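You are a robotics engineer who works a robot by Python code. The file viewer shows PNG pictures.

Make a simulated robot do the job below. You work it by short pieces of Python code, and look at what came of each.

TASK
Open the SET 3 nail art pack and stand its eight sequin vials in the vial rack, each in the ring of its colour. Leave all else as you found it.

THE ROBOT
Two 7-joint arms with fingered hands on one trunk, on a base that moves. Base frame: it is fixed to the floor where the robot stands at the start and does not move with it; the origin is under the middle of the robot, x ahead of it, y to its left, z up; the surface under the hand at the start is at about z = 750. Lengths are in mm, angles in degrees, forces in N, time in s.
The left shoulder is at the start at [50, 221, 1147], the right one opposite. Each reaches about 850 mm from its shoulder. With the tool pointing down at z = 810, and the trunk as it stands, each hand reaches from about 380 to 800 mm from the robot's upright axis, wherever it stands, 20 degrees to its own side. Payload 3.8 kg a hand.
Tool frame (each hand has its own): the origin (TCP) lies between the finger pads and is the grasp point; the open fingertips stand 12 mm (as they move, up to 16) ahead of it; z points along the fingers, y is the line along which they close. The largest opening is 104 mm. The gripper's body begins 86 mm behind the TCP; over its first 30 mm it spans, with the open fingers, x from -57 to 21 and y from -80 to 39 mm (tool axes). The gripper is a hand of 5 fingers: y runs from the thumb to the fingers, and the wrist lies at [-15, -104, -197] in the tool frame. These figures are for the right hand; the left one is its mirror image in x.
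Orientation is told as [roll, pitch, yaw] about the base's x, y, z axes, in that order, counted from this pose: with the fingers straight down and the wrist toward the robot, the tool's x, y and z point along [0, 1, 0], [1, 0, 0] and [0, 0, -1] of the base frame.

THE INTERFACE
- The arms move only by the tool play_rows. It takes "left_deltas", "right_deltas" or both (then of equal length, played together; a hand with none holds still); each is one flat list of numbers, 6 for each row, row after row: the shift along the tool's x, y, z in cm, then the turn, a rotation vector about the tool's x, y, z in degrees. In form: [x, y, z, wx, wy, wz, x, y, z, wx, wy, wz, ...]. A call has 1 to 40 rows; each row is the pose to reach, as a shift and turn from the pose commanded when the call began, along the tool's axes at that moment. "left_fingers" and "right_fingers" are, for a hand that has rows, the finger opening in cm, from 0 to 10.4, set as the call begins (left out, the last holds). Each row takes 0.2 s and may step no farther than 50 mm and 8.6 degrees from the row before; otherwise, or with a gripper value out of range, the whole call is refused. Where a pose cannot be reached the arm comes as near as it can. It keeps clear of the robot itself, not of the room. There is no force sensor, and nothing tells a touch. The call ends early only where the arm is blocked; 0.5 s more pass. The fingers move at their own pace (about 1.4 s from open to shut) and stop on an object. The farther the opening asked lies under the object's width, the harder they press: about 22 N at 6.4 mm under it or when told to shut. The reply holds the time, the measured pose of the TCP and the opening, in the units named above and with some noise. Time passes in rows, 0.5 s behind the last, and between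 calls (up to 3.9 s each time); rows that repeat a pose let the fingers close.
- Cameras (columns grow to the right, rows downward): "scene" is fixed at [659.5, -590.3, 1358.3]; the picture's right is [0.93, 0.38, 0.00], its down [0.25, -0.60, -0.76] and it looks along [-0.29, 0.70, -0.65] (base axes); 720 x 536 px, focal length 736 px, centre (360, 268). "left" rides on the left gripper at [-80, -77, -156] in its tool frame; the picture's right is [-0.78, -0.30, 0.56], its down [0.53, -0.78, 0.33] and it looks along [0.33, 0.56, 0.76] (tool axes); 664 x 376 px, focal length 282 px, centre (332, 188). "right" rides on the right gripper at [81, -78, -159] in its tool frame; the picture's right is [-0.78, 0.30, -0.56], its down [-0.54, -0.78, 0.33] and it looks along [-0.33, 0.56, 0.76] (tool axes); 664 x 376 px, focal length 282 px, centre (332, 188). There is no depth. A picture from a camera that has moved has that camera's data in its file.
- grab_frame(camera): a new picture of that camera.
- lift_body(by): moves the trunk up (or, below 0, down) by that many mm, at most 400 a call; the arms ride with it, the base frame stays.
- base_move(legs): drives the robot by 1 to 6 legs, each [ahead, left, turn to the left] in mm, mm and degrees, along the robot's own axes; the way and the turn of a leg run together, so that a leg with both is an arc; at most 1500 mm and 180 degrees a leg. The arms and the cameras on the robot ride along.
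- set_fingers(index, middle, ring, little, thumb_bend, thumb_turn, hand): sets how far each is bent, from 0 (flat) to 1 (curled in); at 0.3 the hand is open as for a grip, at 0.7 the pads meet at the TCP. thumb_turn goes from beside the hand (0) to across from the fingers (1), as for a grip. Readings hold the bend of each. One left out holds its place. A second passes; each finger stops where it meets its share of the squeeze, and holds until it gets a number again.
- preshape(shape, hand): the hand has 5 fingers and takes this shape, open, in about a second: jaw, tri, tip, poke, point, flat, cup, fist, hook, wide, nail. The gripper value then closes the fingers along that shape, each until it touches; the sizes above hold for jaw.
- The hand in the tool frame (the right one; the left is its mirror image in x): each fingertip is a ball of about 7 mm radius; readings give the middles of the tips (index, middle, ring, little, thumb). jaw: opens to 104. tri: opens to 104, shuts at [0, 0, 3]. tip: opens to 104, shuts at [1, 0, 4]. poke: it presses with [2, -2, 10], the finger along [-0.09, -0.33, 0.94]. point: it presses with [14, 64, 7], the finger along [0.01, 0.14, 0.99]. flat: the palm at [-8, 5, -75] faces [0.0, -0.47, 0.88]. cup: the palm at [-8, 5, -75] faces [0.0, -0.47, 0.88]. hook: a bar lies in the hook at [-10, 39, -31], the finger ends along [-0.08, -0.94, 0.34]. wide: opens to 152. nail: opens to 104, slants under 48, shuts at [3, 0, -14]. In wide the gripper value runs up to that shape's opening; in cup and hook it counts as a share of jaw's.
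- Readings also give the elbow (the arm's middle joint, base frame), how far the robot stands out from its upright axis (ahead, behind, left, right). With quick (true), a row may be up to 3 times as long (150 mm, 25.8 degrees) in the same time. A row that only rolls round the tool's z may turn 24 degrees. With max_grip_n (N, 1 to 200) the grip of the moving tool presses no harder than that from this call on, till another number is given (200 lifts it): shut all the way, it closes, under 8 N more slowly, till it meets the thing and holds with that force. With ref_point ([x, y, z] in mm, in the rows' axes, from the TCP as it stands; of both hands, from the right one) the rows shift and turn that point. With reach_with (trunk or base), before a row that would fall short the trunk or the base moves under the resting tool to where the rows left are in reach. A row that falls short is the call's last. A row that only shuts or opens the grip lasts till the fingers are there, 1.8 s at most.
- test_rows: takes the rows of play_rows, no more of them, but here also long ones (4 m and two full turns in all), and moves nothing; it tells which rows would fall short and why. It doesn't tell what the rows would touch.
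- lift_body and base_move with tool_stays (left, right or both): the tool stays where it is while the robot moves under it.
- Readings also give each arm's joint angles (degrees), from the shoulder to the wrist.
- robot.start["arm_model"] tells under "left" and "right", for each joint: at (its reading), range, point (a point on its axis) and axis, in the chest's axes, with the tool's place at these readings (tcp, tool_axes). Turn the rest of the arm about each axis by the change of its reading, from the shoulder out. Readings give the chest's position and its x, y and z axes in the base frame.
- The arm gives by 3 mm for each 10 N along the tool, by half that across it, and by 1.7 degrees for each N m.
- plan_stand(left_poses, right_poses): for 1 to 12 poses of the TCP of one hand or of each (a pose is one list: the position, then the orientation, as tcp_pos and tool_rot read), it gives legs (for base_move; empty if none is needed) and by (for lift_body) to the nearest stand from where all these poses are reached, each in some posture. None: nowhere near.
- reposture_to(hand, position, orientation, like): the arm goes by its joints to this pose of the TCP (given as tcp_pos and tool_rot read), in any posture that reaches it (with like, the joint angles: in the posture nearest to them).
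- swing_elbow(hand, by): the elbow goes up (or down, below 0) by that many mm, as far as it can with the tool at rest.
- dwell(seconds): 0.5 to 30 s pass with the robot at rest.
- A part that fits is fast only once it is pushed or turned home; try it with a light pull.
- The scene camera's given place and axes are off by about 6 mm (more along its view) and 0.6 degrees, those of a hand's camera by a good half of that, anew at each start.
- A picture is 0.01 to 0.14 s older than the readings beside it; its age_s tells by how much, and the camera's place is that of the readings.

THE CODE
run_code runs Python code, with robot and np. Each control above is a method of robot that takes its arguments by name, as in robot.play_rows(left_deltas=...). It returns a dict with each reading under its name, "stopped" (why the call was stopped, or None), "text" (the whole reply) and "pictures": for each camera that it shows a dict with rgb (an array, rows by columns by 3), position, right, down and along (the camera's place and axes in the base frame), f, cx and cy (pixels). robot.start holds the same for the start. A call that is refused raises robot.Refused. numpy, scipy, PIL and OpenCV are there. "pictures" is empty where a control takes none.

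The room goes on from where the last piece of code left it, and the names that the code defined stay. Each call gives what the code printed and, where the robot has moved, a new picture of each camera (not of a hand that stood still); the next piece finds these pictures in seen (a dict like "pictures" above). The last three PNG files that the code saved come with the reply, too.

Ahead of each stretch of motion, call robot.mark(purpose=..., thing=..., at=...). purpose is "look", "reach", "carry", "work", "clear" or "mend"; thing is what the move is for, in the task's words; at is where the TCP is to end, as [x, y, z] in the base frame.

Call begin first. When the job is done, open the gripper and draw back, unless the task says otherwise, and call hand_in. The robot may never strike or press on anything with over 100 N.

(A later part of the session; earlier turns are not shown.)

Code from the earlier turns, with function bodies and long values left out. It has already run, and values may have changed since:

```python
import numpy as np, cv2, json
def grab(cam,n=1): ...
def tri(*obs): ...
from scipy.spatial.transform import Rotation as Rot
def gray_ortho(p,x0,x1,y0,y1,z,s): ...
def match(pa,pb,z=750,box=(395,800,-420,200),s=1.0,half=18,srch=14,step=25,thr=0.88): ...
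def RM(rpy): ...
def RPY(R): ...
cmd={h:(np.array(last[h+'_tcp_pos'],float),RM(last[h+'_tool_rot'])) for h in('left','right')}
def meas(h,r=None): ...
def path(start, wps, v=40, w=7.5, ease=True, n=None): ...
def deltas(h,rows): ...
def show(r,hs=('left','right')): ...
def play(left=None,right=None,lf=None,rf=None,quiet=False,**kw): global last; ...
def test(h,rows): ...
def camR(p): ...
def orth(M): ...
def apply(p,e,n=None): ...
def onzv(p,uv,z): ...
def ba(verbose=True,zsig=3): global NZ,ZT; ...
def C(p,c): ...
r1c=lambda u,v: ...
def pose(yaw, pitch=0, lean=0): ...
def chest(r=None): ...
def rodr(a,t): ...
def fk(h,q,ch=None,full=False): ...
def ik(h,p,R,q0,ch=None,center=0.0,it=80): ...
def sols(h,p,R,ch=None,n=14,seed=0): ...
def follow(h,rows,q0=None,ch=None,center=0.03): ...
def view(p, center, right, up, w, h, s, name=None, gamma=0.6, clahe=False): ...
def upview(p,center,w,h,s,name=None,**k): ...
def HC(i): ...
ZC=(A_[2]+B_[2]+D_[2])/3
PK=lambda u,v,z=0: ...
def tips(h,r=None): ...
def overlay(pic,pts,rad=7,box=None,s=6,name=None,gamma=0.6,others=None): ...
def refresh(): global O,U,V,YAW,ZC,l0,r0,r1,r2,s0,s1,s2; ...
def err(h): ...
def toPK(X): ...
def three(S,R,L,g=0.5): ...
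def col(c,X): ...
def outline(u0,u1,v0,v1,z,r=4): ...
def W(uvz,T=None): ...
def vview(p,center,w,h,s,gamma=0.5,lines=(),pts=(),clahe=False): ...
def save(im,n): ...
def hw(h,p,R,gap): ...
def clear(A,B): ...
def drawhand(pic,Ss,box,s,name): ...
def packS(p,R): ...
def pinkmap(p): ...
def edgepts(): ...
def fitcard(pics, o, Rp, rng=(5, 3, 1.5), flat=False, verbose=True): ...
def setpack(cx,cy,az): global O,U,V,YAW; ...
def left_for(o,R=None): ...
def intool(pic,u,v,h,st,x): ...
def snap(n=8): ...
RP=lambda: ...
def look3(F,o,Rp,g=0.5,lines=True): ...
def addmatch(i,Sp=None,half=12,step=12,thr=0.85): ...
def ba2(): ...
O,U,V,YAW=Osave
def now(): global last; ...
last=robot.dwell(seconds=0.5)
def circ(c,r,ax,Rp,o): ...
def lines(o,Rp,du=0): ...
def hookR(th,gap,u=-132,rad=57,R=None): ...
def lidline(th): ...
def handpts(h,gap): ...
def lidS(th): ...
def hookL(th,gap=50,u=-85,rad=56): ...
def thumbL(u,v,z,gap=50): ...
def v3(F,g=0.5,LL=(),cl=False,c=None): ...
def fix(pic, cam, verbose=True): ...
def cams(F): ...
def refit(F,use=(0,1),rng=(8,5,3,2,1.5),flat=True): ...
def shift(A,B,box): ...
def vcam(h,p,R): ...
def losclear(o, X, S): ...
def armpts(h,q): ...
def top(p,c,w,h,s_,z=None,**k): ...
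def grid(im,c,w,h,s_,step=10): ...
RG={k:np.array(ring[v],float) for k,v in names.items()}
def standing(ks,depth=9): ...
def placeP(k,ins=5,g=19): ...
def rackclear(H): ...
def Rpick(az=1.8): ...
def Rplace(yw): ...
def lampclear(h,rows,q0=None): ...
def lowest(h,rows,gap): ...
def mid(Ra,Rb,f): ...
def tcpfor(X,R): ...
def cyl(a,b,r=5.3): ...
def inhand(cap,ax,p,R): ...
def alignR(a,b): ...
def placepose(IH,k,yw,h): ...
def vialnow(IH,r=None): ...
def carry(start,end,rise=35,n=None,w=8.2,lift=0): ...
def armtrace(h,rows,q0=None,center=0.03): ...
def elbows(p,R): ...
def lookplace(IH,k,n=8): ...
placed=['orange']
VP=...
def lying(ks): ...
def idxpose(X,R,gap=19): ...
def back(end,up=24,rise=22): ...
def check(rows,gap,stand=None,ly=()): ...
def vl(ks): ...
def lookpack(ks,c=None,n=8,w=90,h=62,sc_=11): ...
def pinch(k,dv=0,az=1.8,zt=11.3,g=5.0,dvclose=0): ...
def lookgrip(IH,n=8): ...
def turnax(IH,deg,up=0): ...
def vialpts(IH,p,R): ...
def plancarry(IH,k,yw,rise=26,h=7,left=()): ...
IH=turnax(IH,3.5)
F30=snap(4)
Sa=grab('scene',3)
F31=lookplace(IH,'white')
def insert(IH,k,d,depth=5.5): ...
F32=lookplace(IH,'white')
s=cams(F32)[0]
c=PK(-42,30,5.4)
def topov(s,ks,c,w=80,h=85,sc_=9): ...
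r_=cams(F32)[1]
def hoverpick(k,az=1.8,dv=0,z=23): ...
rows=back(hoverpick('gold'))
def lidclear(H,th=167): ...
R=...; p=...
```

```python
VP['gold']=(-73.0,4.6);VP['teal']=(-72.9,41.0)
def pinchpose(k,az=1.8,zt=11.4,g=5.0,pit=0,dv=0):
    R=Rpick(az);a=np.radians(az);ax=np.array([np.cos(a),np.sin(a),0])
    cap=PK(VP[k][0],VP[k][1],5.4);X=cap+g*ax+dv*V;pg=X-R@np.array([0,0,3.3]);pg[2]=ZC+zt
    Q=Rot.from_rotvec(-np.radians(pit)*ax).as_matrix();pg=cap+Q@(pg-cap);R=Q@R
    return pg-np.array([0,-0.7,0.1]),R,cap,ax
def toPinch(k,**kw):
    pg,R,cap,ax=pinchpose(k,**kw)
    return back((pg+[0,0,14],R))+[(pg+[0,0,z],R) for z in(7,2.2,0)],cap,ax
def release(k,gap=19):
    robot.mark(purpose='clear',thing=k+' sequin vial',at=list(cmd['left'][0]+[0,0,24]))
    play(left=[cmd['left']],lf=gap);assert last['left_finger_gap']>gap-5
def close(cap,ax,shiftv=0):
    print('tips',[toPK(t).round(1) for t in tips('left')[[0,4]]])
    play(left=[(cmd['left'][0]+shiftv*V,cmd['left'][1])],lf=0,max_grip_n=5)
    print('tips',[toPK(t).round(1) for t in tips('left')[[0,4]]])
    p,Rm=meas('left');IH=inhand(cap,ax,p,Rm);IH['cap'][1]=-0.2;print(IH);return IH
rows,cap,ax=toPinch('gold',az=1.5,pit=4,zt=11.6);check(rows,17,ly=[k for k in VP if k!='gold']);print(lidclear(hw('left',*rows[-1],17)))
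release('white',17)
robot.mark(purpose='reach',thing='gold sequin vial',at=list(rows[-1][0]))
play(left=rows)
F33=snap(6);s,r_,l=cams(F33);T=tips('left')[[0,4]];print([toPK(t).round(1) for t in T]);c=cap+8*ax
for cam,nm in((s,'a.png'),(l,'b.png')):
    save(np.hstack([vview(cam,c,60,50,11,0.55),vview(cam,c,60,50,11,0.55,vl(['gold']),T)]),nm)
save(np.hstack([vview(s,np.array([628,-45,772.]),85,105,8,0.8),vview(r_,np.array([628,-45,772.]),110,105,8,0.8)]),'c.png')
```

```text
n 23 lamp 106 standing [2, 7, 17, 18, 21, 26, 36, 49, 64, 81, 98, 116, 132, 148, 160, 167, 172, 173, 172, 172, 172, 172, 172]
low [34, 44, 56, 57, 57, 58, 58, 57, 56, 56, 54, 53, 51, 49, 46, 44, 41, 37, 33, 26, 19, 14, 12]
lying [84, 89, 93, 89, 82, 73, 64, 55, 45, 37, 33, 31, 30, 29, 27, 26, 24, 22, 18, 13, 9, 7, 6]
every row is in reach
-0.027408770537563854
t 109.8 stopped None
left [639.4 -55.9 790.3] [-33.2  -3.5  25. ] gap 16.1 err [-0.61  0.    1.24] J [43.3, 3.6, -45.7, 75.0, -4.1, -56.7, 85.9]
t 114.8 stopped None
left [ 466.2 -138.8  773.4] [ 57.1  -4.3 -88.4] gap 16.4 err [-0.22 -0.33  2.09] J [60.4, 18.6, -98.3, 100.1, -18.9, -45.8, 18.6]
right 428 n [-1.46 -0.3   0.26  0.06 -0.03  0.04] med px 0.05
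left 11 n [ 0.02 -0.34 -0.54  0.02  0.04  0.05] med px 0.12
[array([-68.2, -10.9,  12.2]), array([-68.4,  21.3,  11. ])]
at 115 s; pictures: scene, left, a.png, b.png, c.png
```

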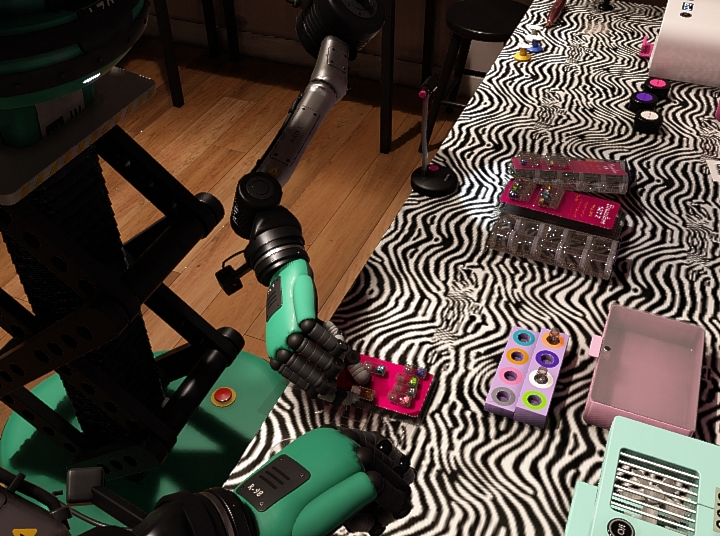

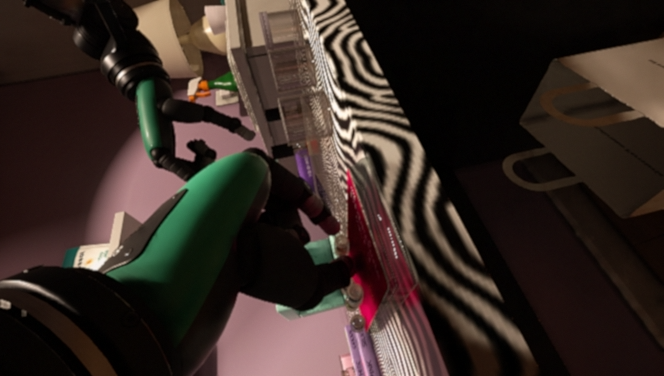

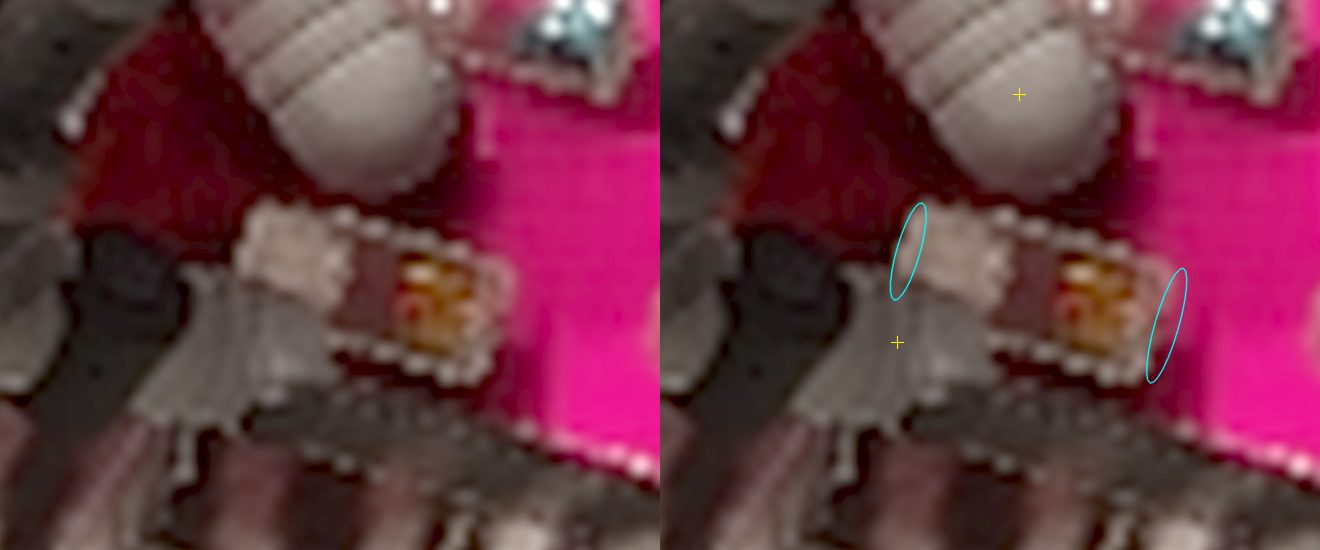

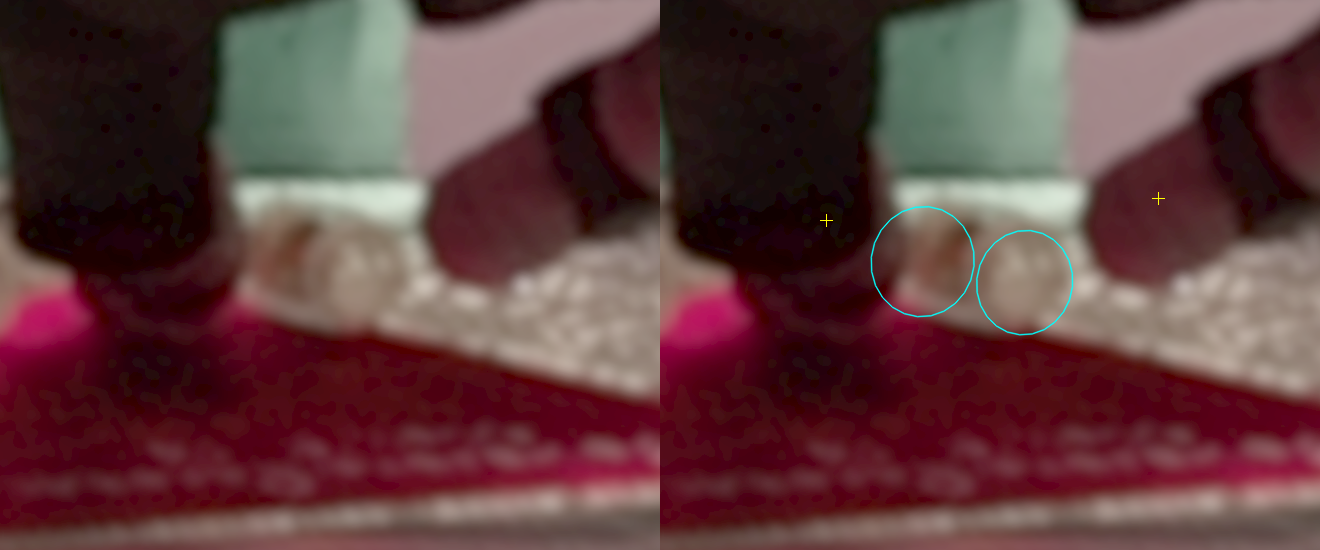

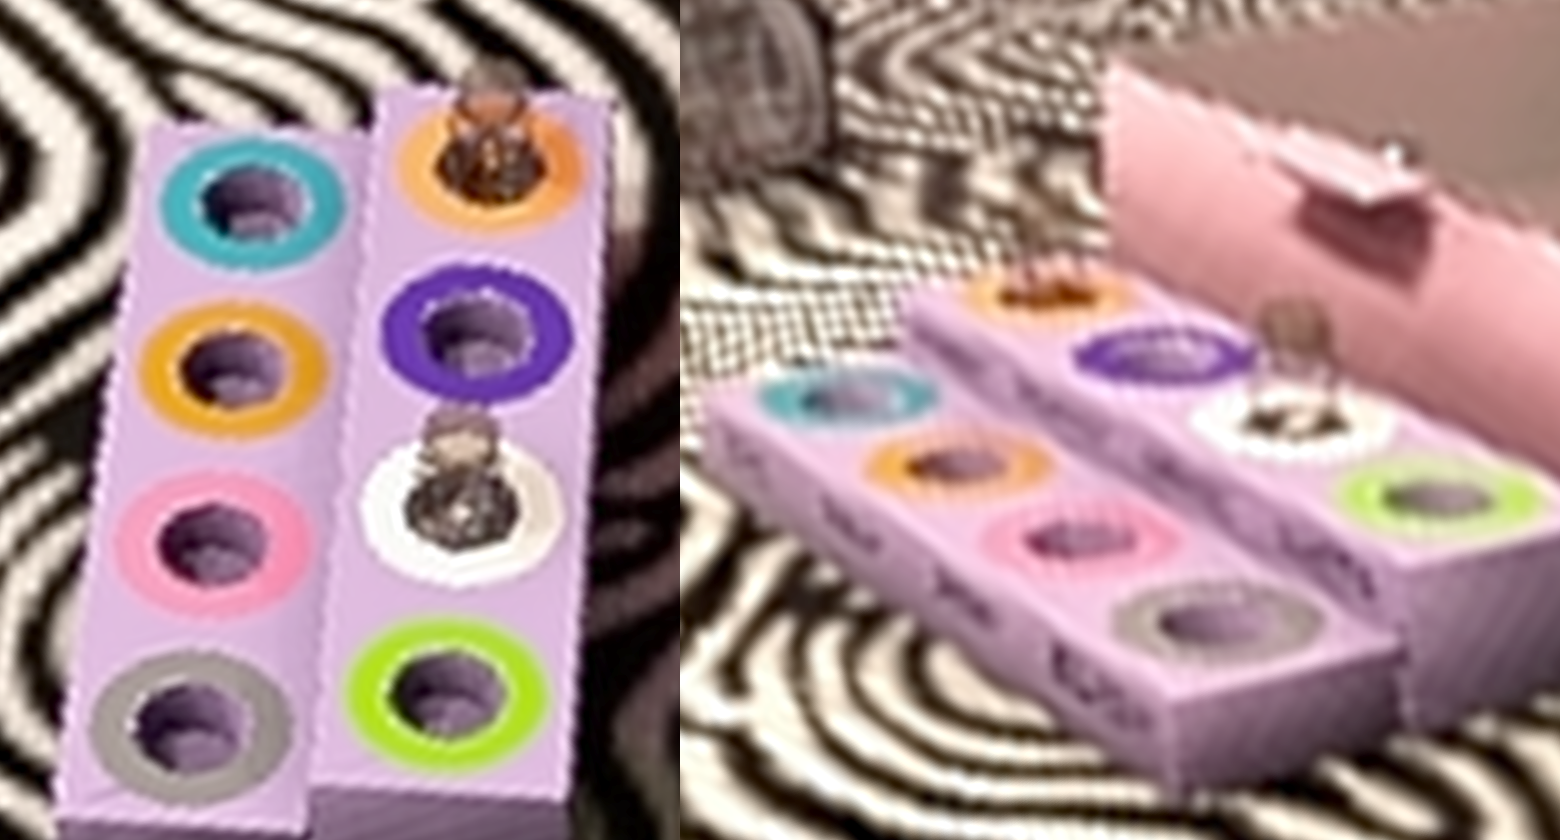

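```python
IH=close(cap,ax);F34=lookgrip(IH)
```

```text
tips [array([-68.2, -10.9,  12.2]), array([-68.4,  21.3,  11. ])]
t 115.9 stopped None
left [ 466.2 -139.7  772.4] [ 57.1  -4.3 -88.4] gap 2.8 err [-0.22 -1.23  1.09] J [60.4, 18.6, -98.3, 100.2, -18.9, -45.9, 18.6]
tips [array([-67.8,  -4.7,   9.2]), array([-68.6,  15.4,  10. ])]
{'cap': array([-7.09, -0.2 ,  2.2 ]), 'ax': array([0.54, 0.  , 0.84])}
right 445 n [-1.52 -0.3   0.22  0.06 -0.02  0.04] med px 0.05
left 12 n [ 0.06 -0.92  0.7  -0.01  0.04  0.03] med px 0.14
at 118 s; pictures: scene, left, a.png, b.png, c.png
```

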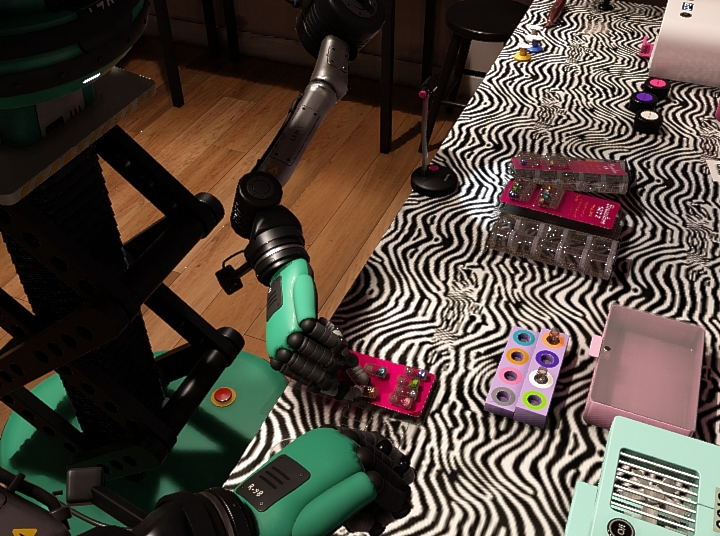

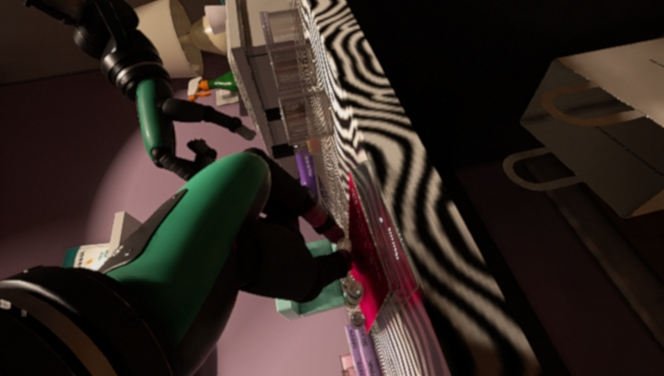

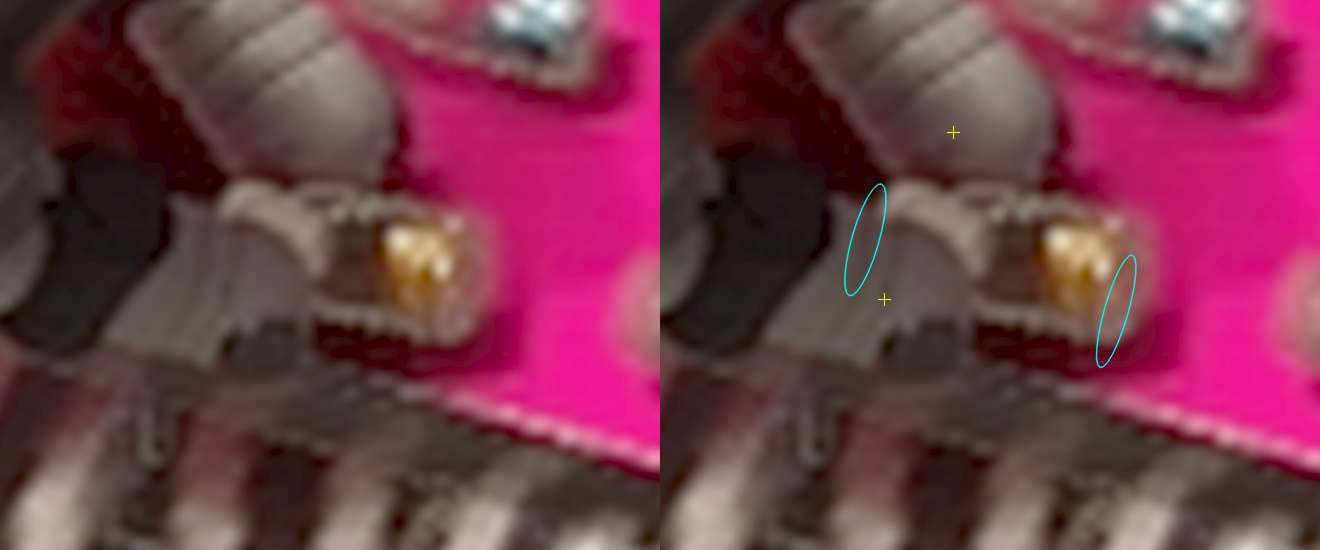

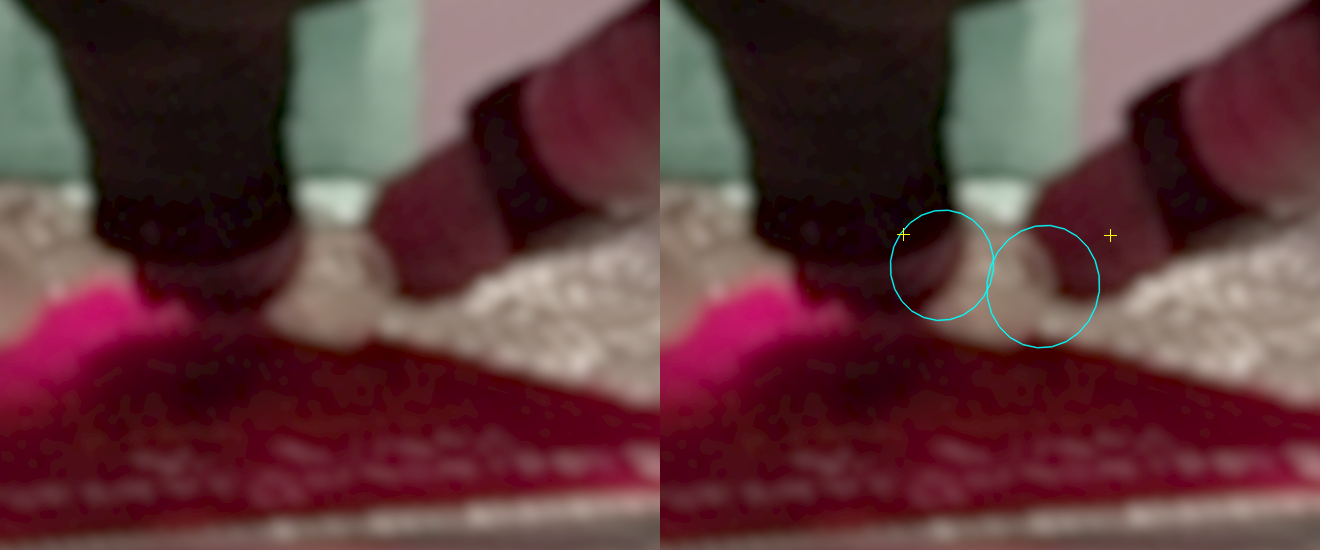

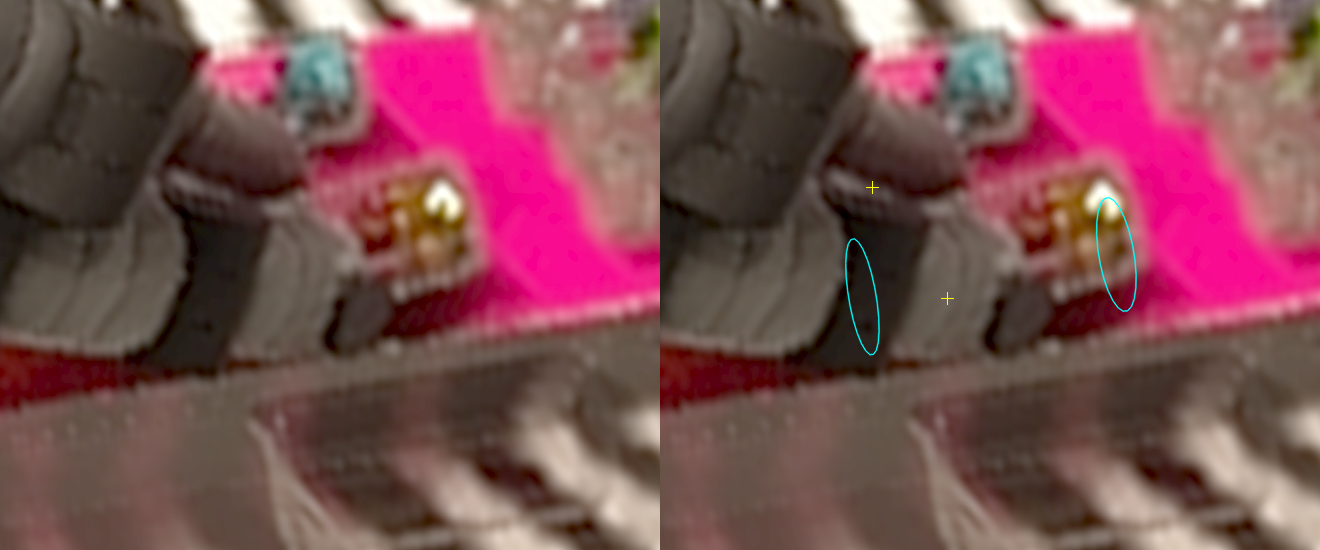

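```python
F35=snap(6);c=PK(-50,22,5.4)
save(np.hstack([grid(top(cams(F)[0],c,80,105,6,gamma=0.6),c,80,105,6) for F in(F33,F34,F35)]),'a.png')
save(np.vstack([vview(cams(F)[1],PK(-70,0,5),180,80,7,0.6,lidline(167)[:1]+[W(outline(-148,0,0,60,0))]) for F in(F33,F35)]),'b.png')
r=robot.test_rows(left_deltas=[0,0,0,0,0,0]);print(r['text'][:900]);print(list(r.keys()))
```

```text
right 439 n [-1.45 -0.3   0.31  0.05 -0.02  0.04] med px 0.05
left 13 n [ 0.16 -0.92  0.63 -0.01  0.04  0.04] med px 0.16
every row is in reach
left fingertips at the last pose, as now bent (base frame): [[471.0, -147.0, 769.0], [424.0, -135.0, 810.0], [427.0, -131.0, 827.0], [429.0, -129.0, 840.0], [469.0, -127.0, 769.0]]
['stopped', 'text', 'every row is in reach', 'left fingertips at the last pose, as now bent (base frame)', 'pictures']
at 125 s; pictures: scene, a.png, b.png
```

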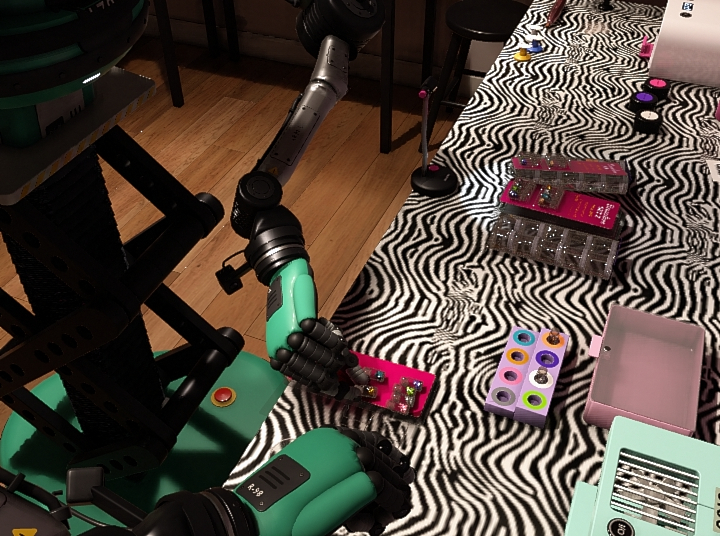

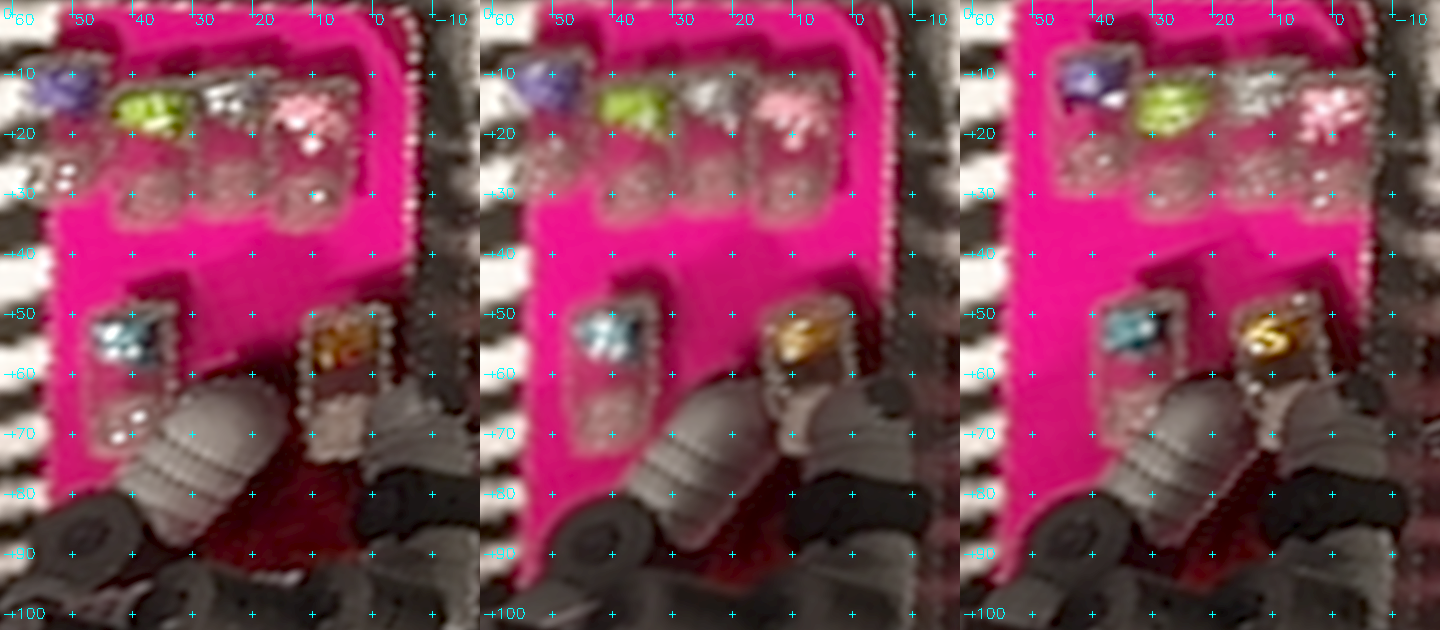

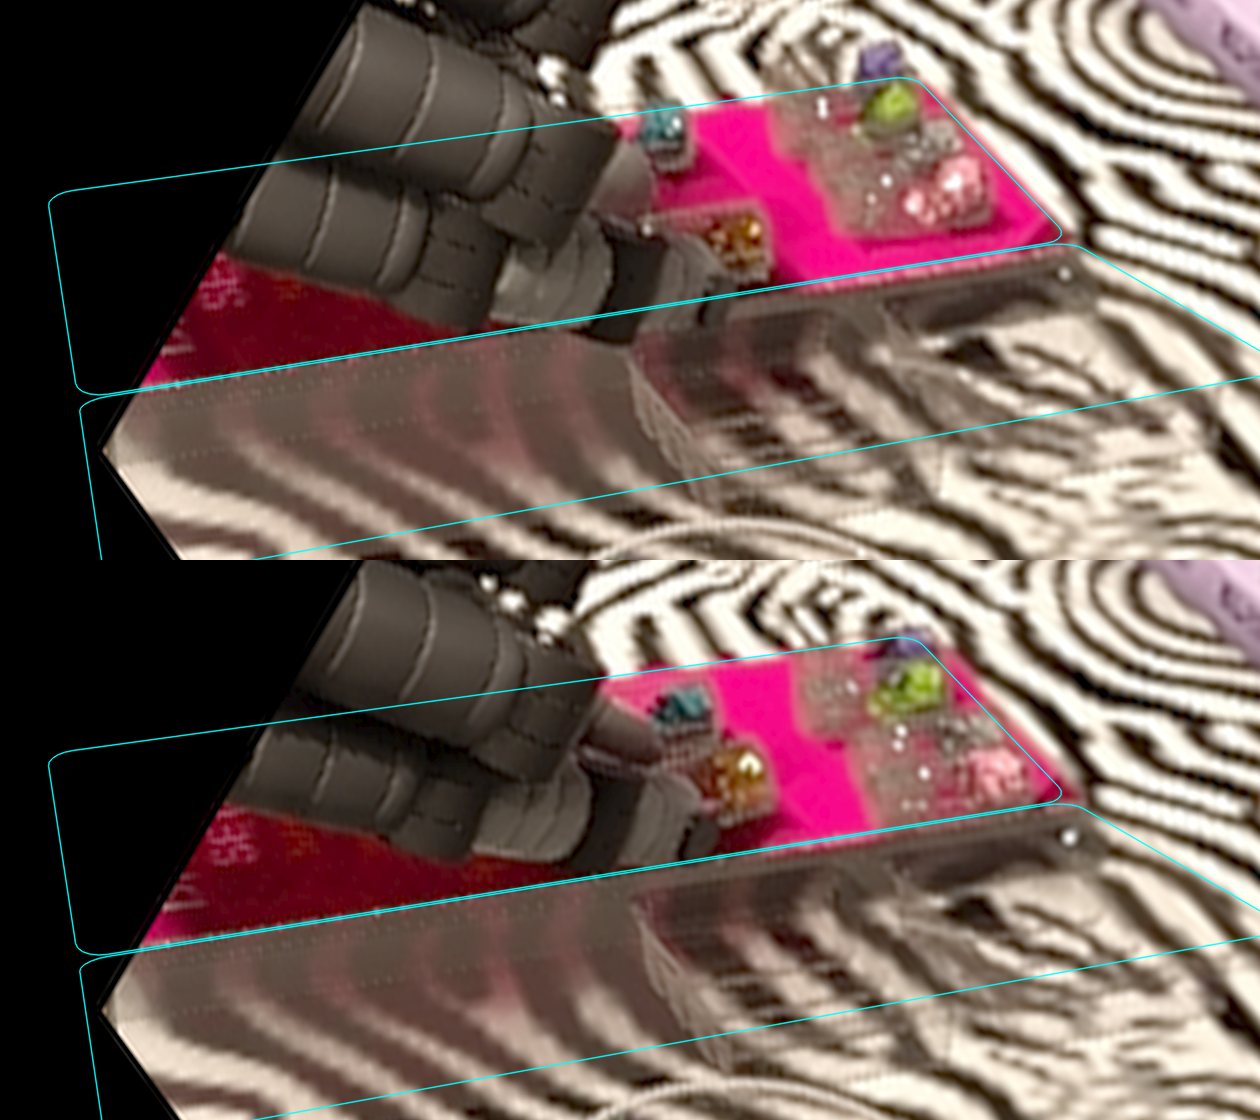

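```python
p0,R0c=cmd['left'];IHg=turnax(IH,-1,8);IHg['cap']=IHg['cap']+meas('left')[1].T@np.array([1.2,2.5,0])
robot.mark(purpose='carry',thing='gold sequin vial',at=list(p0+[0,0,22]))
play(left=[(p0+[0,0,z],R0c) for z in(1.5,5,12,22)]);print(last['left_fingertips'])
F36=lookgrip(IHg)
```

```text
t 126.4 stopped None
left [ 465.8 -139.7  794.3] [ 57.1  -4.2 -88.3] gap 0.0 err [-0.62 -1.23  0.99] J [62.3, 19.3, -97.5, 103.3, -15.3, -47.7, 16.3]
[[-2.3, 4.7, 3.9], [9.4, -3.8, -48.2], [24.3, -6.8, -56.4], [37.0, -7.8, -62.5], [-0.2, -6.7, 2.7]]
right 431 n [-1.49 -0.34  0.29  0.06 -0.03  0.04] med px 0.05
left 33 n [ 0.64 -0.29 -0.75 -0.03  0.03 -0.05] med px 0.1
at 126 s; pictures: scene, left, a.png, b.png, c.png
```

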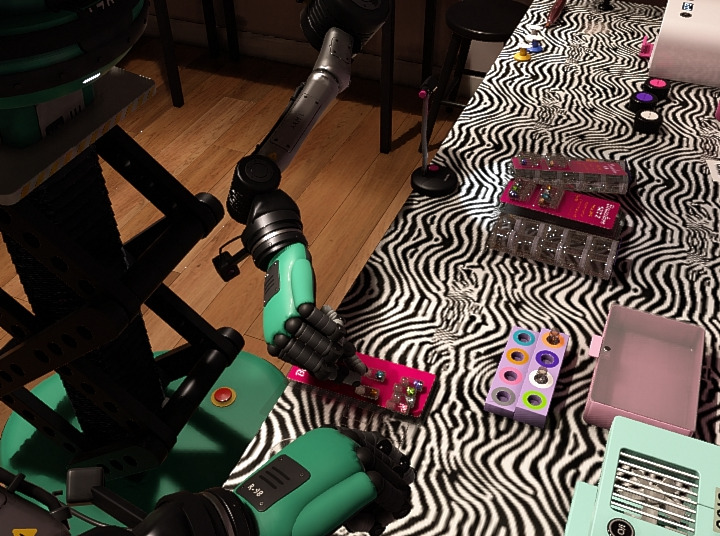

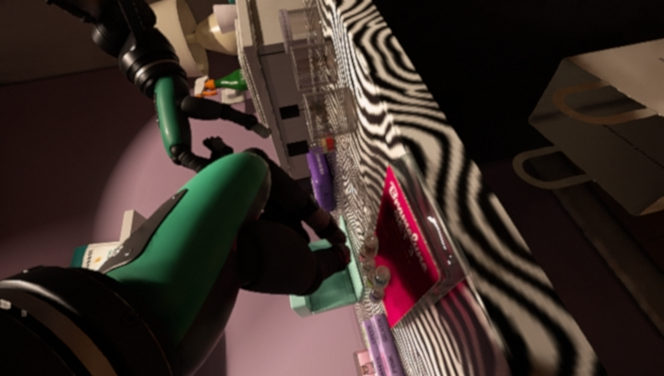

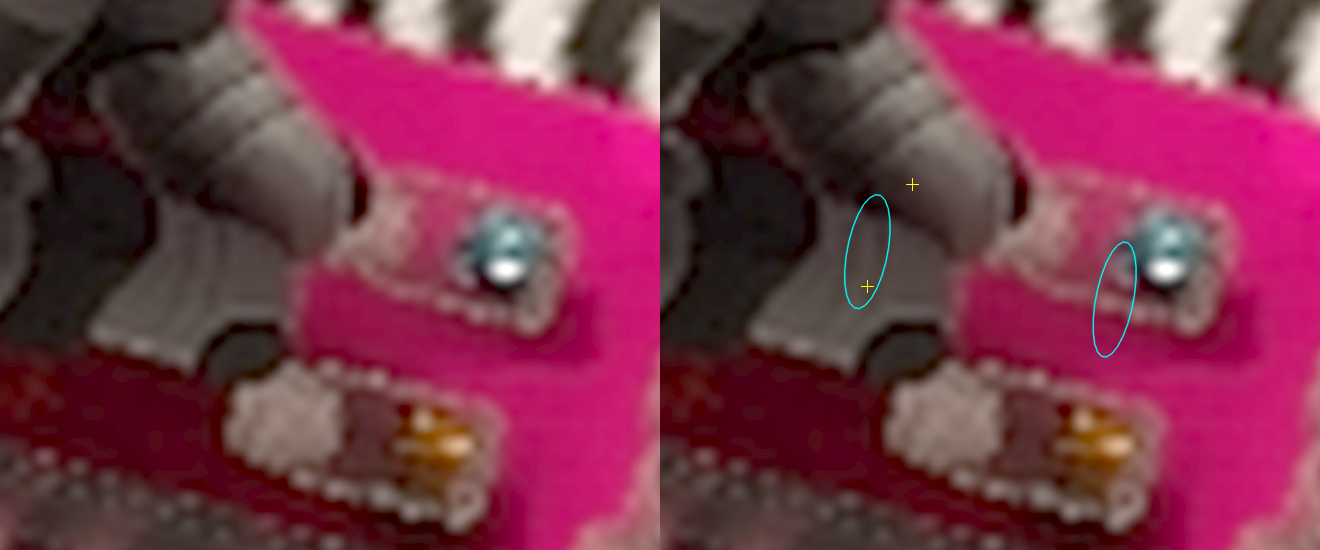

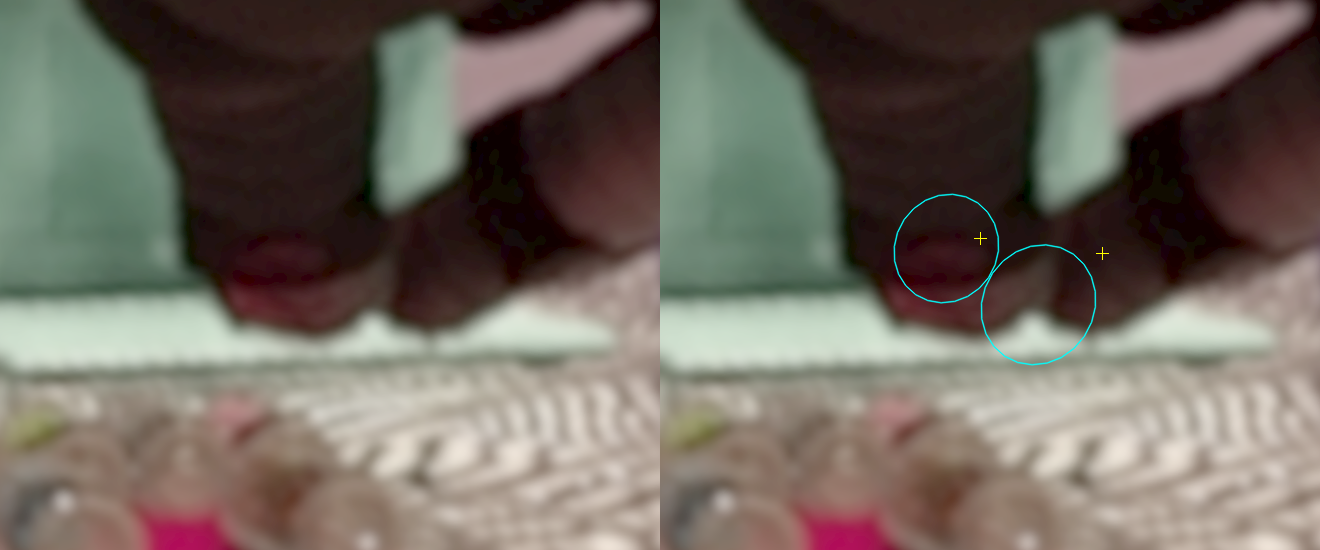

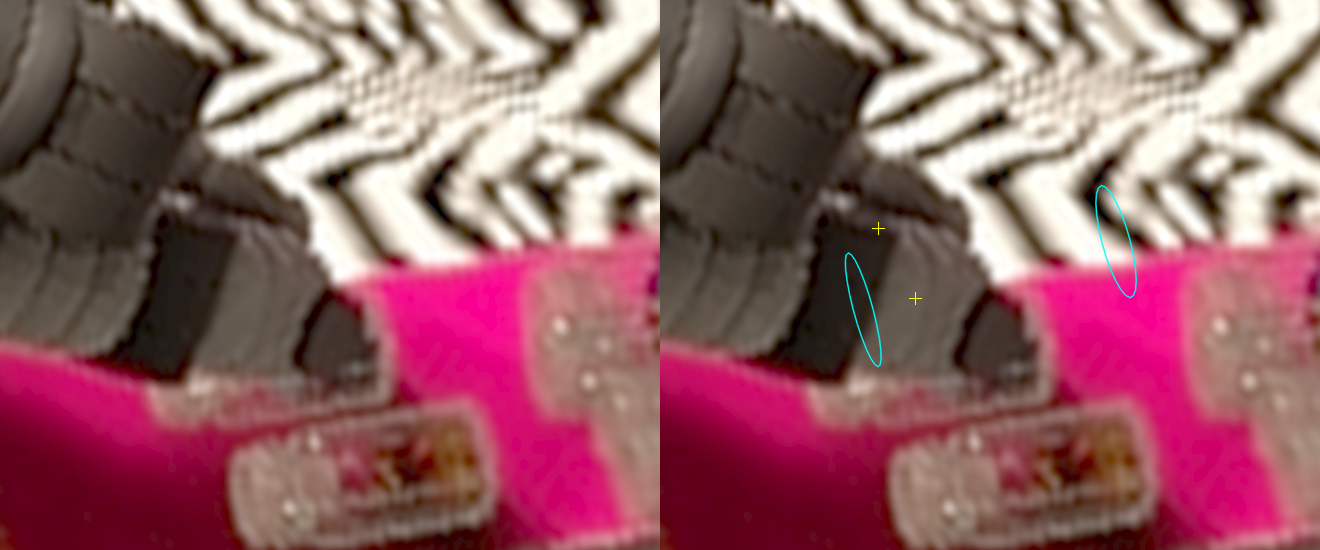

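```python
F37=snap(8);s,r_,l=cams(F37)
VP.update(gold=(-71.5,8),teal=(-71.5,30),pink=(-34,0.5),silver=(-33,13),green=(-34,26.5),purple=(-30,39.5))
c=PK(-42,25,5.4);save(topov(s,list(VP),c),'a.png')
LL=vl(list(VP))+[W(outline(-148,0,0,60,0))]
save(np.vstack([vview(r_,PK(-45,20,5),110,55,11,0.6),vview(r_,PK(-45,20,5),110,55,11,0.6,LL)]),'b.png')
save(np.vstack([vview(l,PK(-60,20,5),90,45,12,0.6),vview(l,PK(-60,20,5),90,45,12,0.6,LL)]),'c.png')
refit(F37)
```

```text
right 431 n [-1.49 -0.34  0.29  0.06 -0.03  0.04] med px 0.05
left 34 n [ 0.64 -0.3  -0.75 -0.03  0.03 -0.05] med px 0.1
edges 106 median 0.37
pack 1.45 [ 466.4  -115.04  759.82] [0.01 0.01 1.45]
at 126 s; pictures: a.png, b.png, c.png
```

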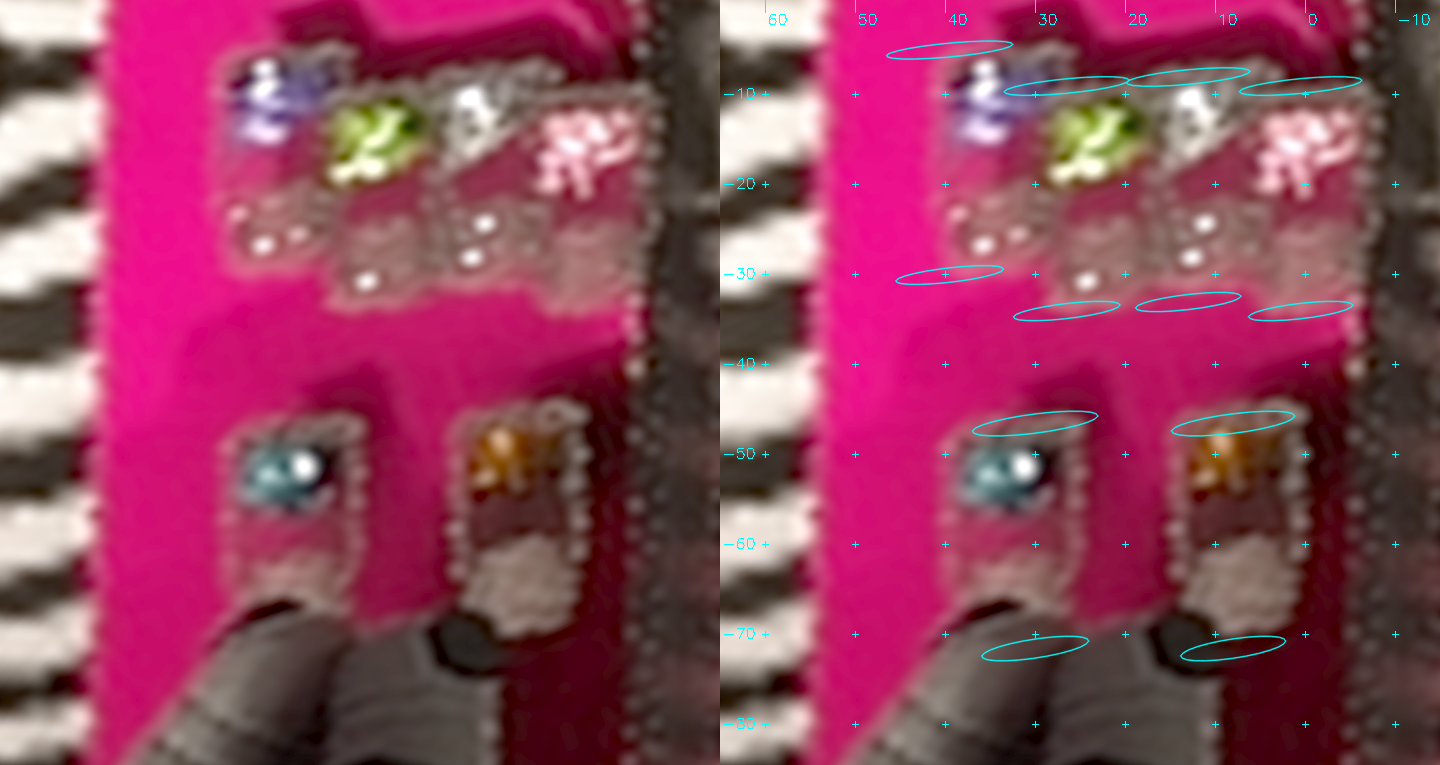

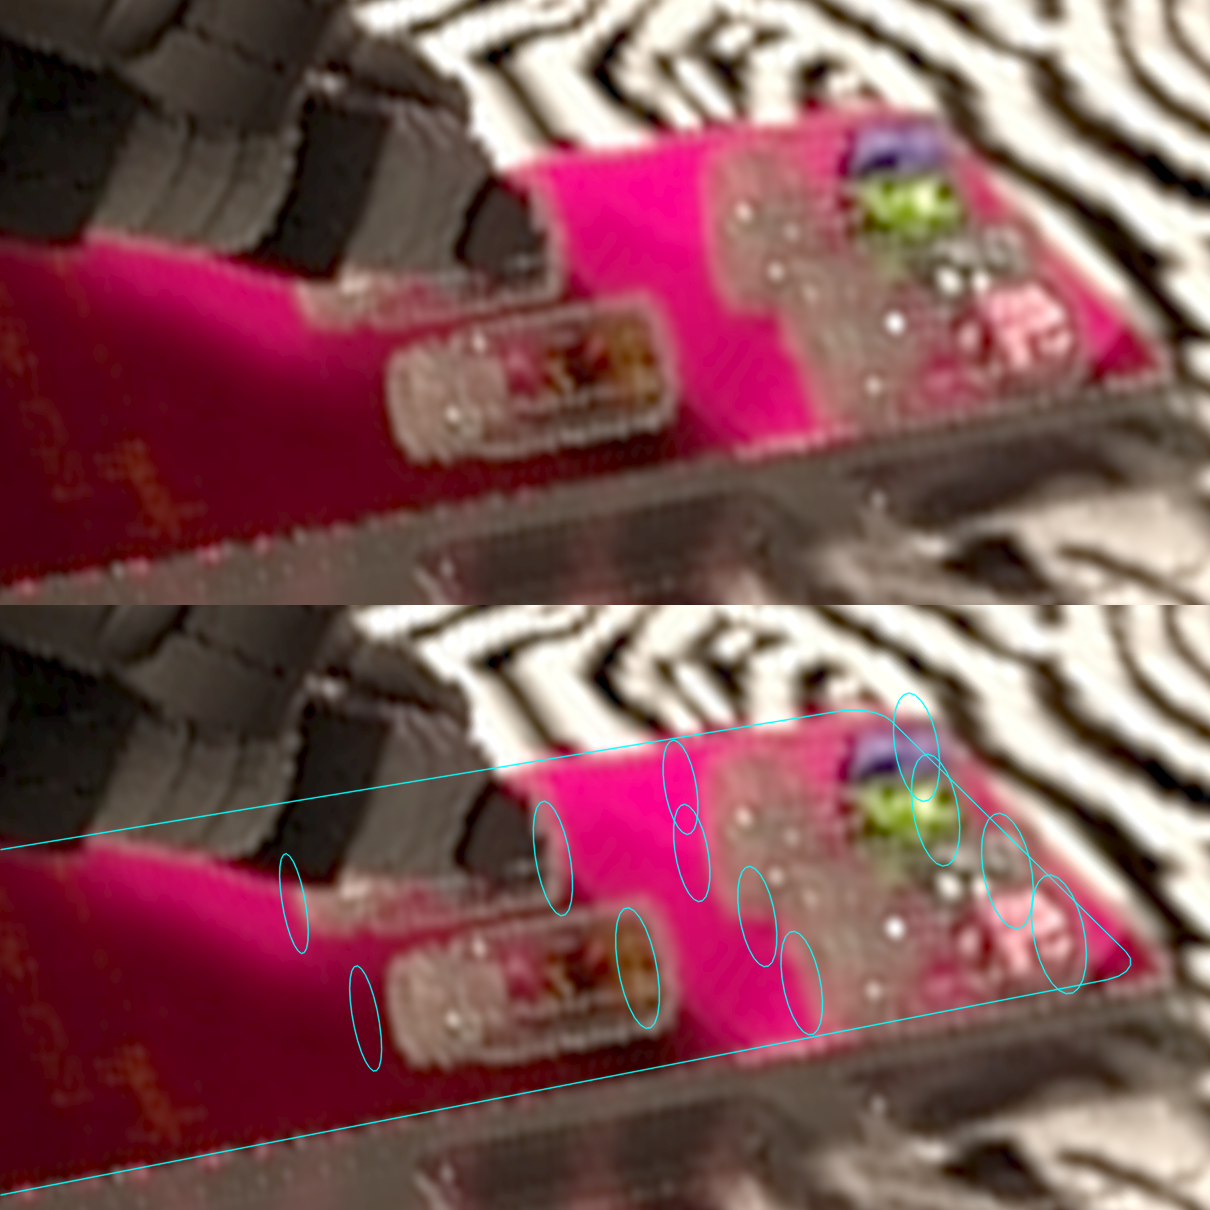

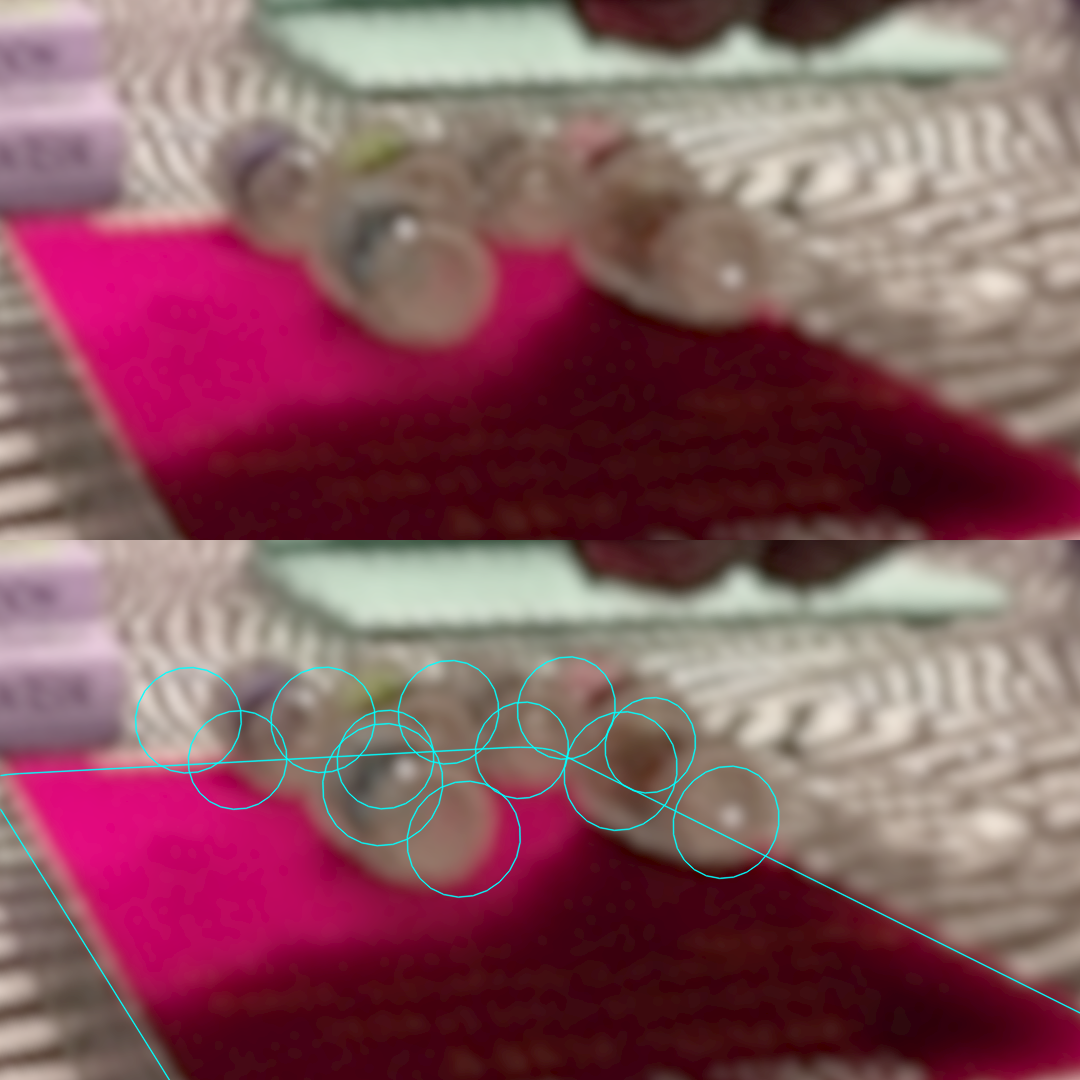

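```python
VP.update(gold=(-69.7,7.9),teal=(-70.8,32.9),pink=(-34,-0.7),silver=(-31.5,11),green=(-33.5,22.5),purple=(-29.3,34.6))
pg,R,cap,ax=pinchpose('teal',az=1.2,g=6.5,zt=10.9,dv=2.3)
robot.mark(purpose='mend',thing='teal sequin vial',at=list(pg+[0,0,11]))
rows=path(cmd['left'],[(pg+[0,-6,19],R),(pg+[0,0,11],R)],n=5)
play(left=rows,lf=15)
def lookopen(k,c=None,n=6,ks=None):
    F=snap(n);s,r_,l=cams(F);T=tips('left')[[0,4]];print('tips',[toPK(t).round(1) for t in T],last['left_fingertips'][0],last['left_fingertips'][4])
    c=PK(VP[k][0]+8,VP[k][1],8) if c is None else c
    for cam,nm in((s,'a.png'),(l,'b.png'),(r_,'c.png')):
        save(np.hstack([vview(cam,c,64,56,11,0.55),vview(cam,c,64,56,11,0.55,vl(ks or [k]),T)]),nm)
    return F
F38=lookopen('teal',ks=['teal','gold'])
```

```text
t 127.9 stopped None
left [ 469.1 -108.2  782.1] [ 56.8  -0.2 -89. ] gap 16.2 err [-0.07  0.02  0.47] J [63.7, 23.5, -98.9, 105.5, -12.6, -47.0, 13.1]
right 445 n [-1.58 -0.38  0.4   0.05 -0.01  0.03] med px 0.05
left 31 n [-0.65 -1.05  0.15  0.01  0.09 -0.06] med px 0.16
tips [array([-64.2,  21.3,  19.4]), array([-64. ,  51.4,  21. ])] [-0.7, 14.5, 4.2] [0.6, -15.6, 3.1]
at 128 s; pictures: scene, left, a.png, b.png, c.png
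```

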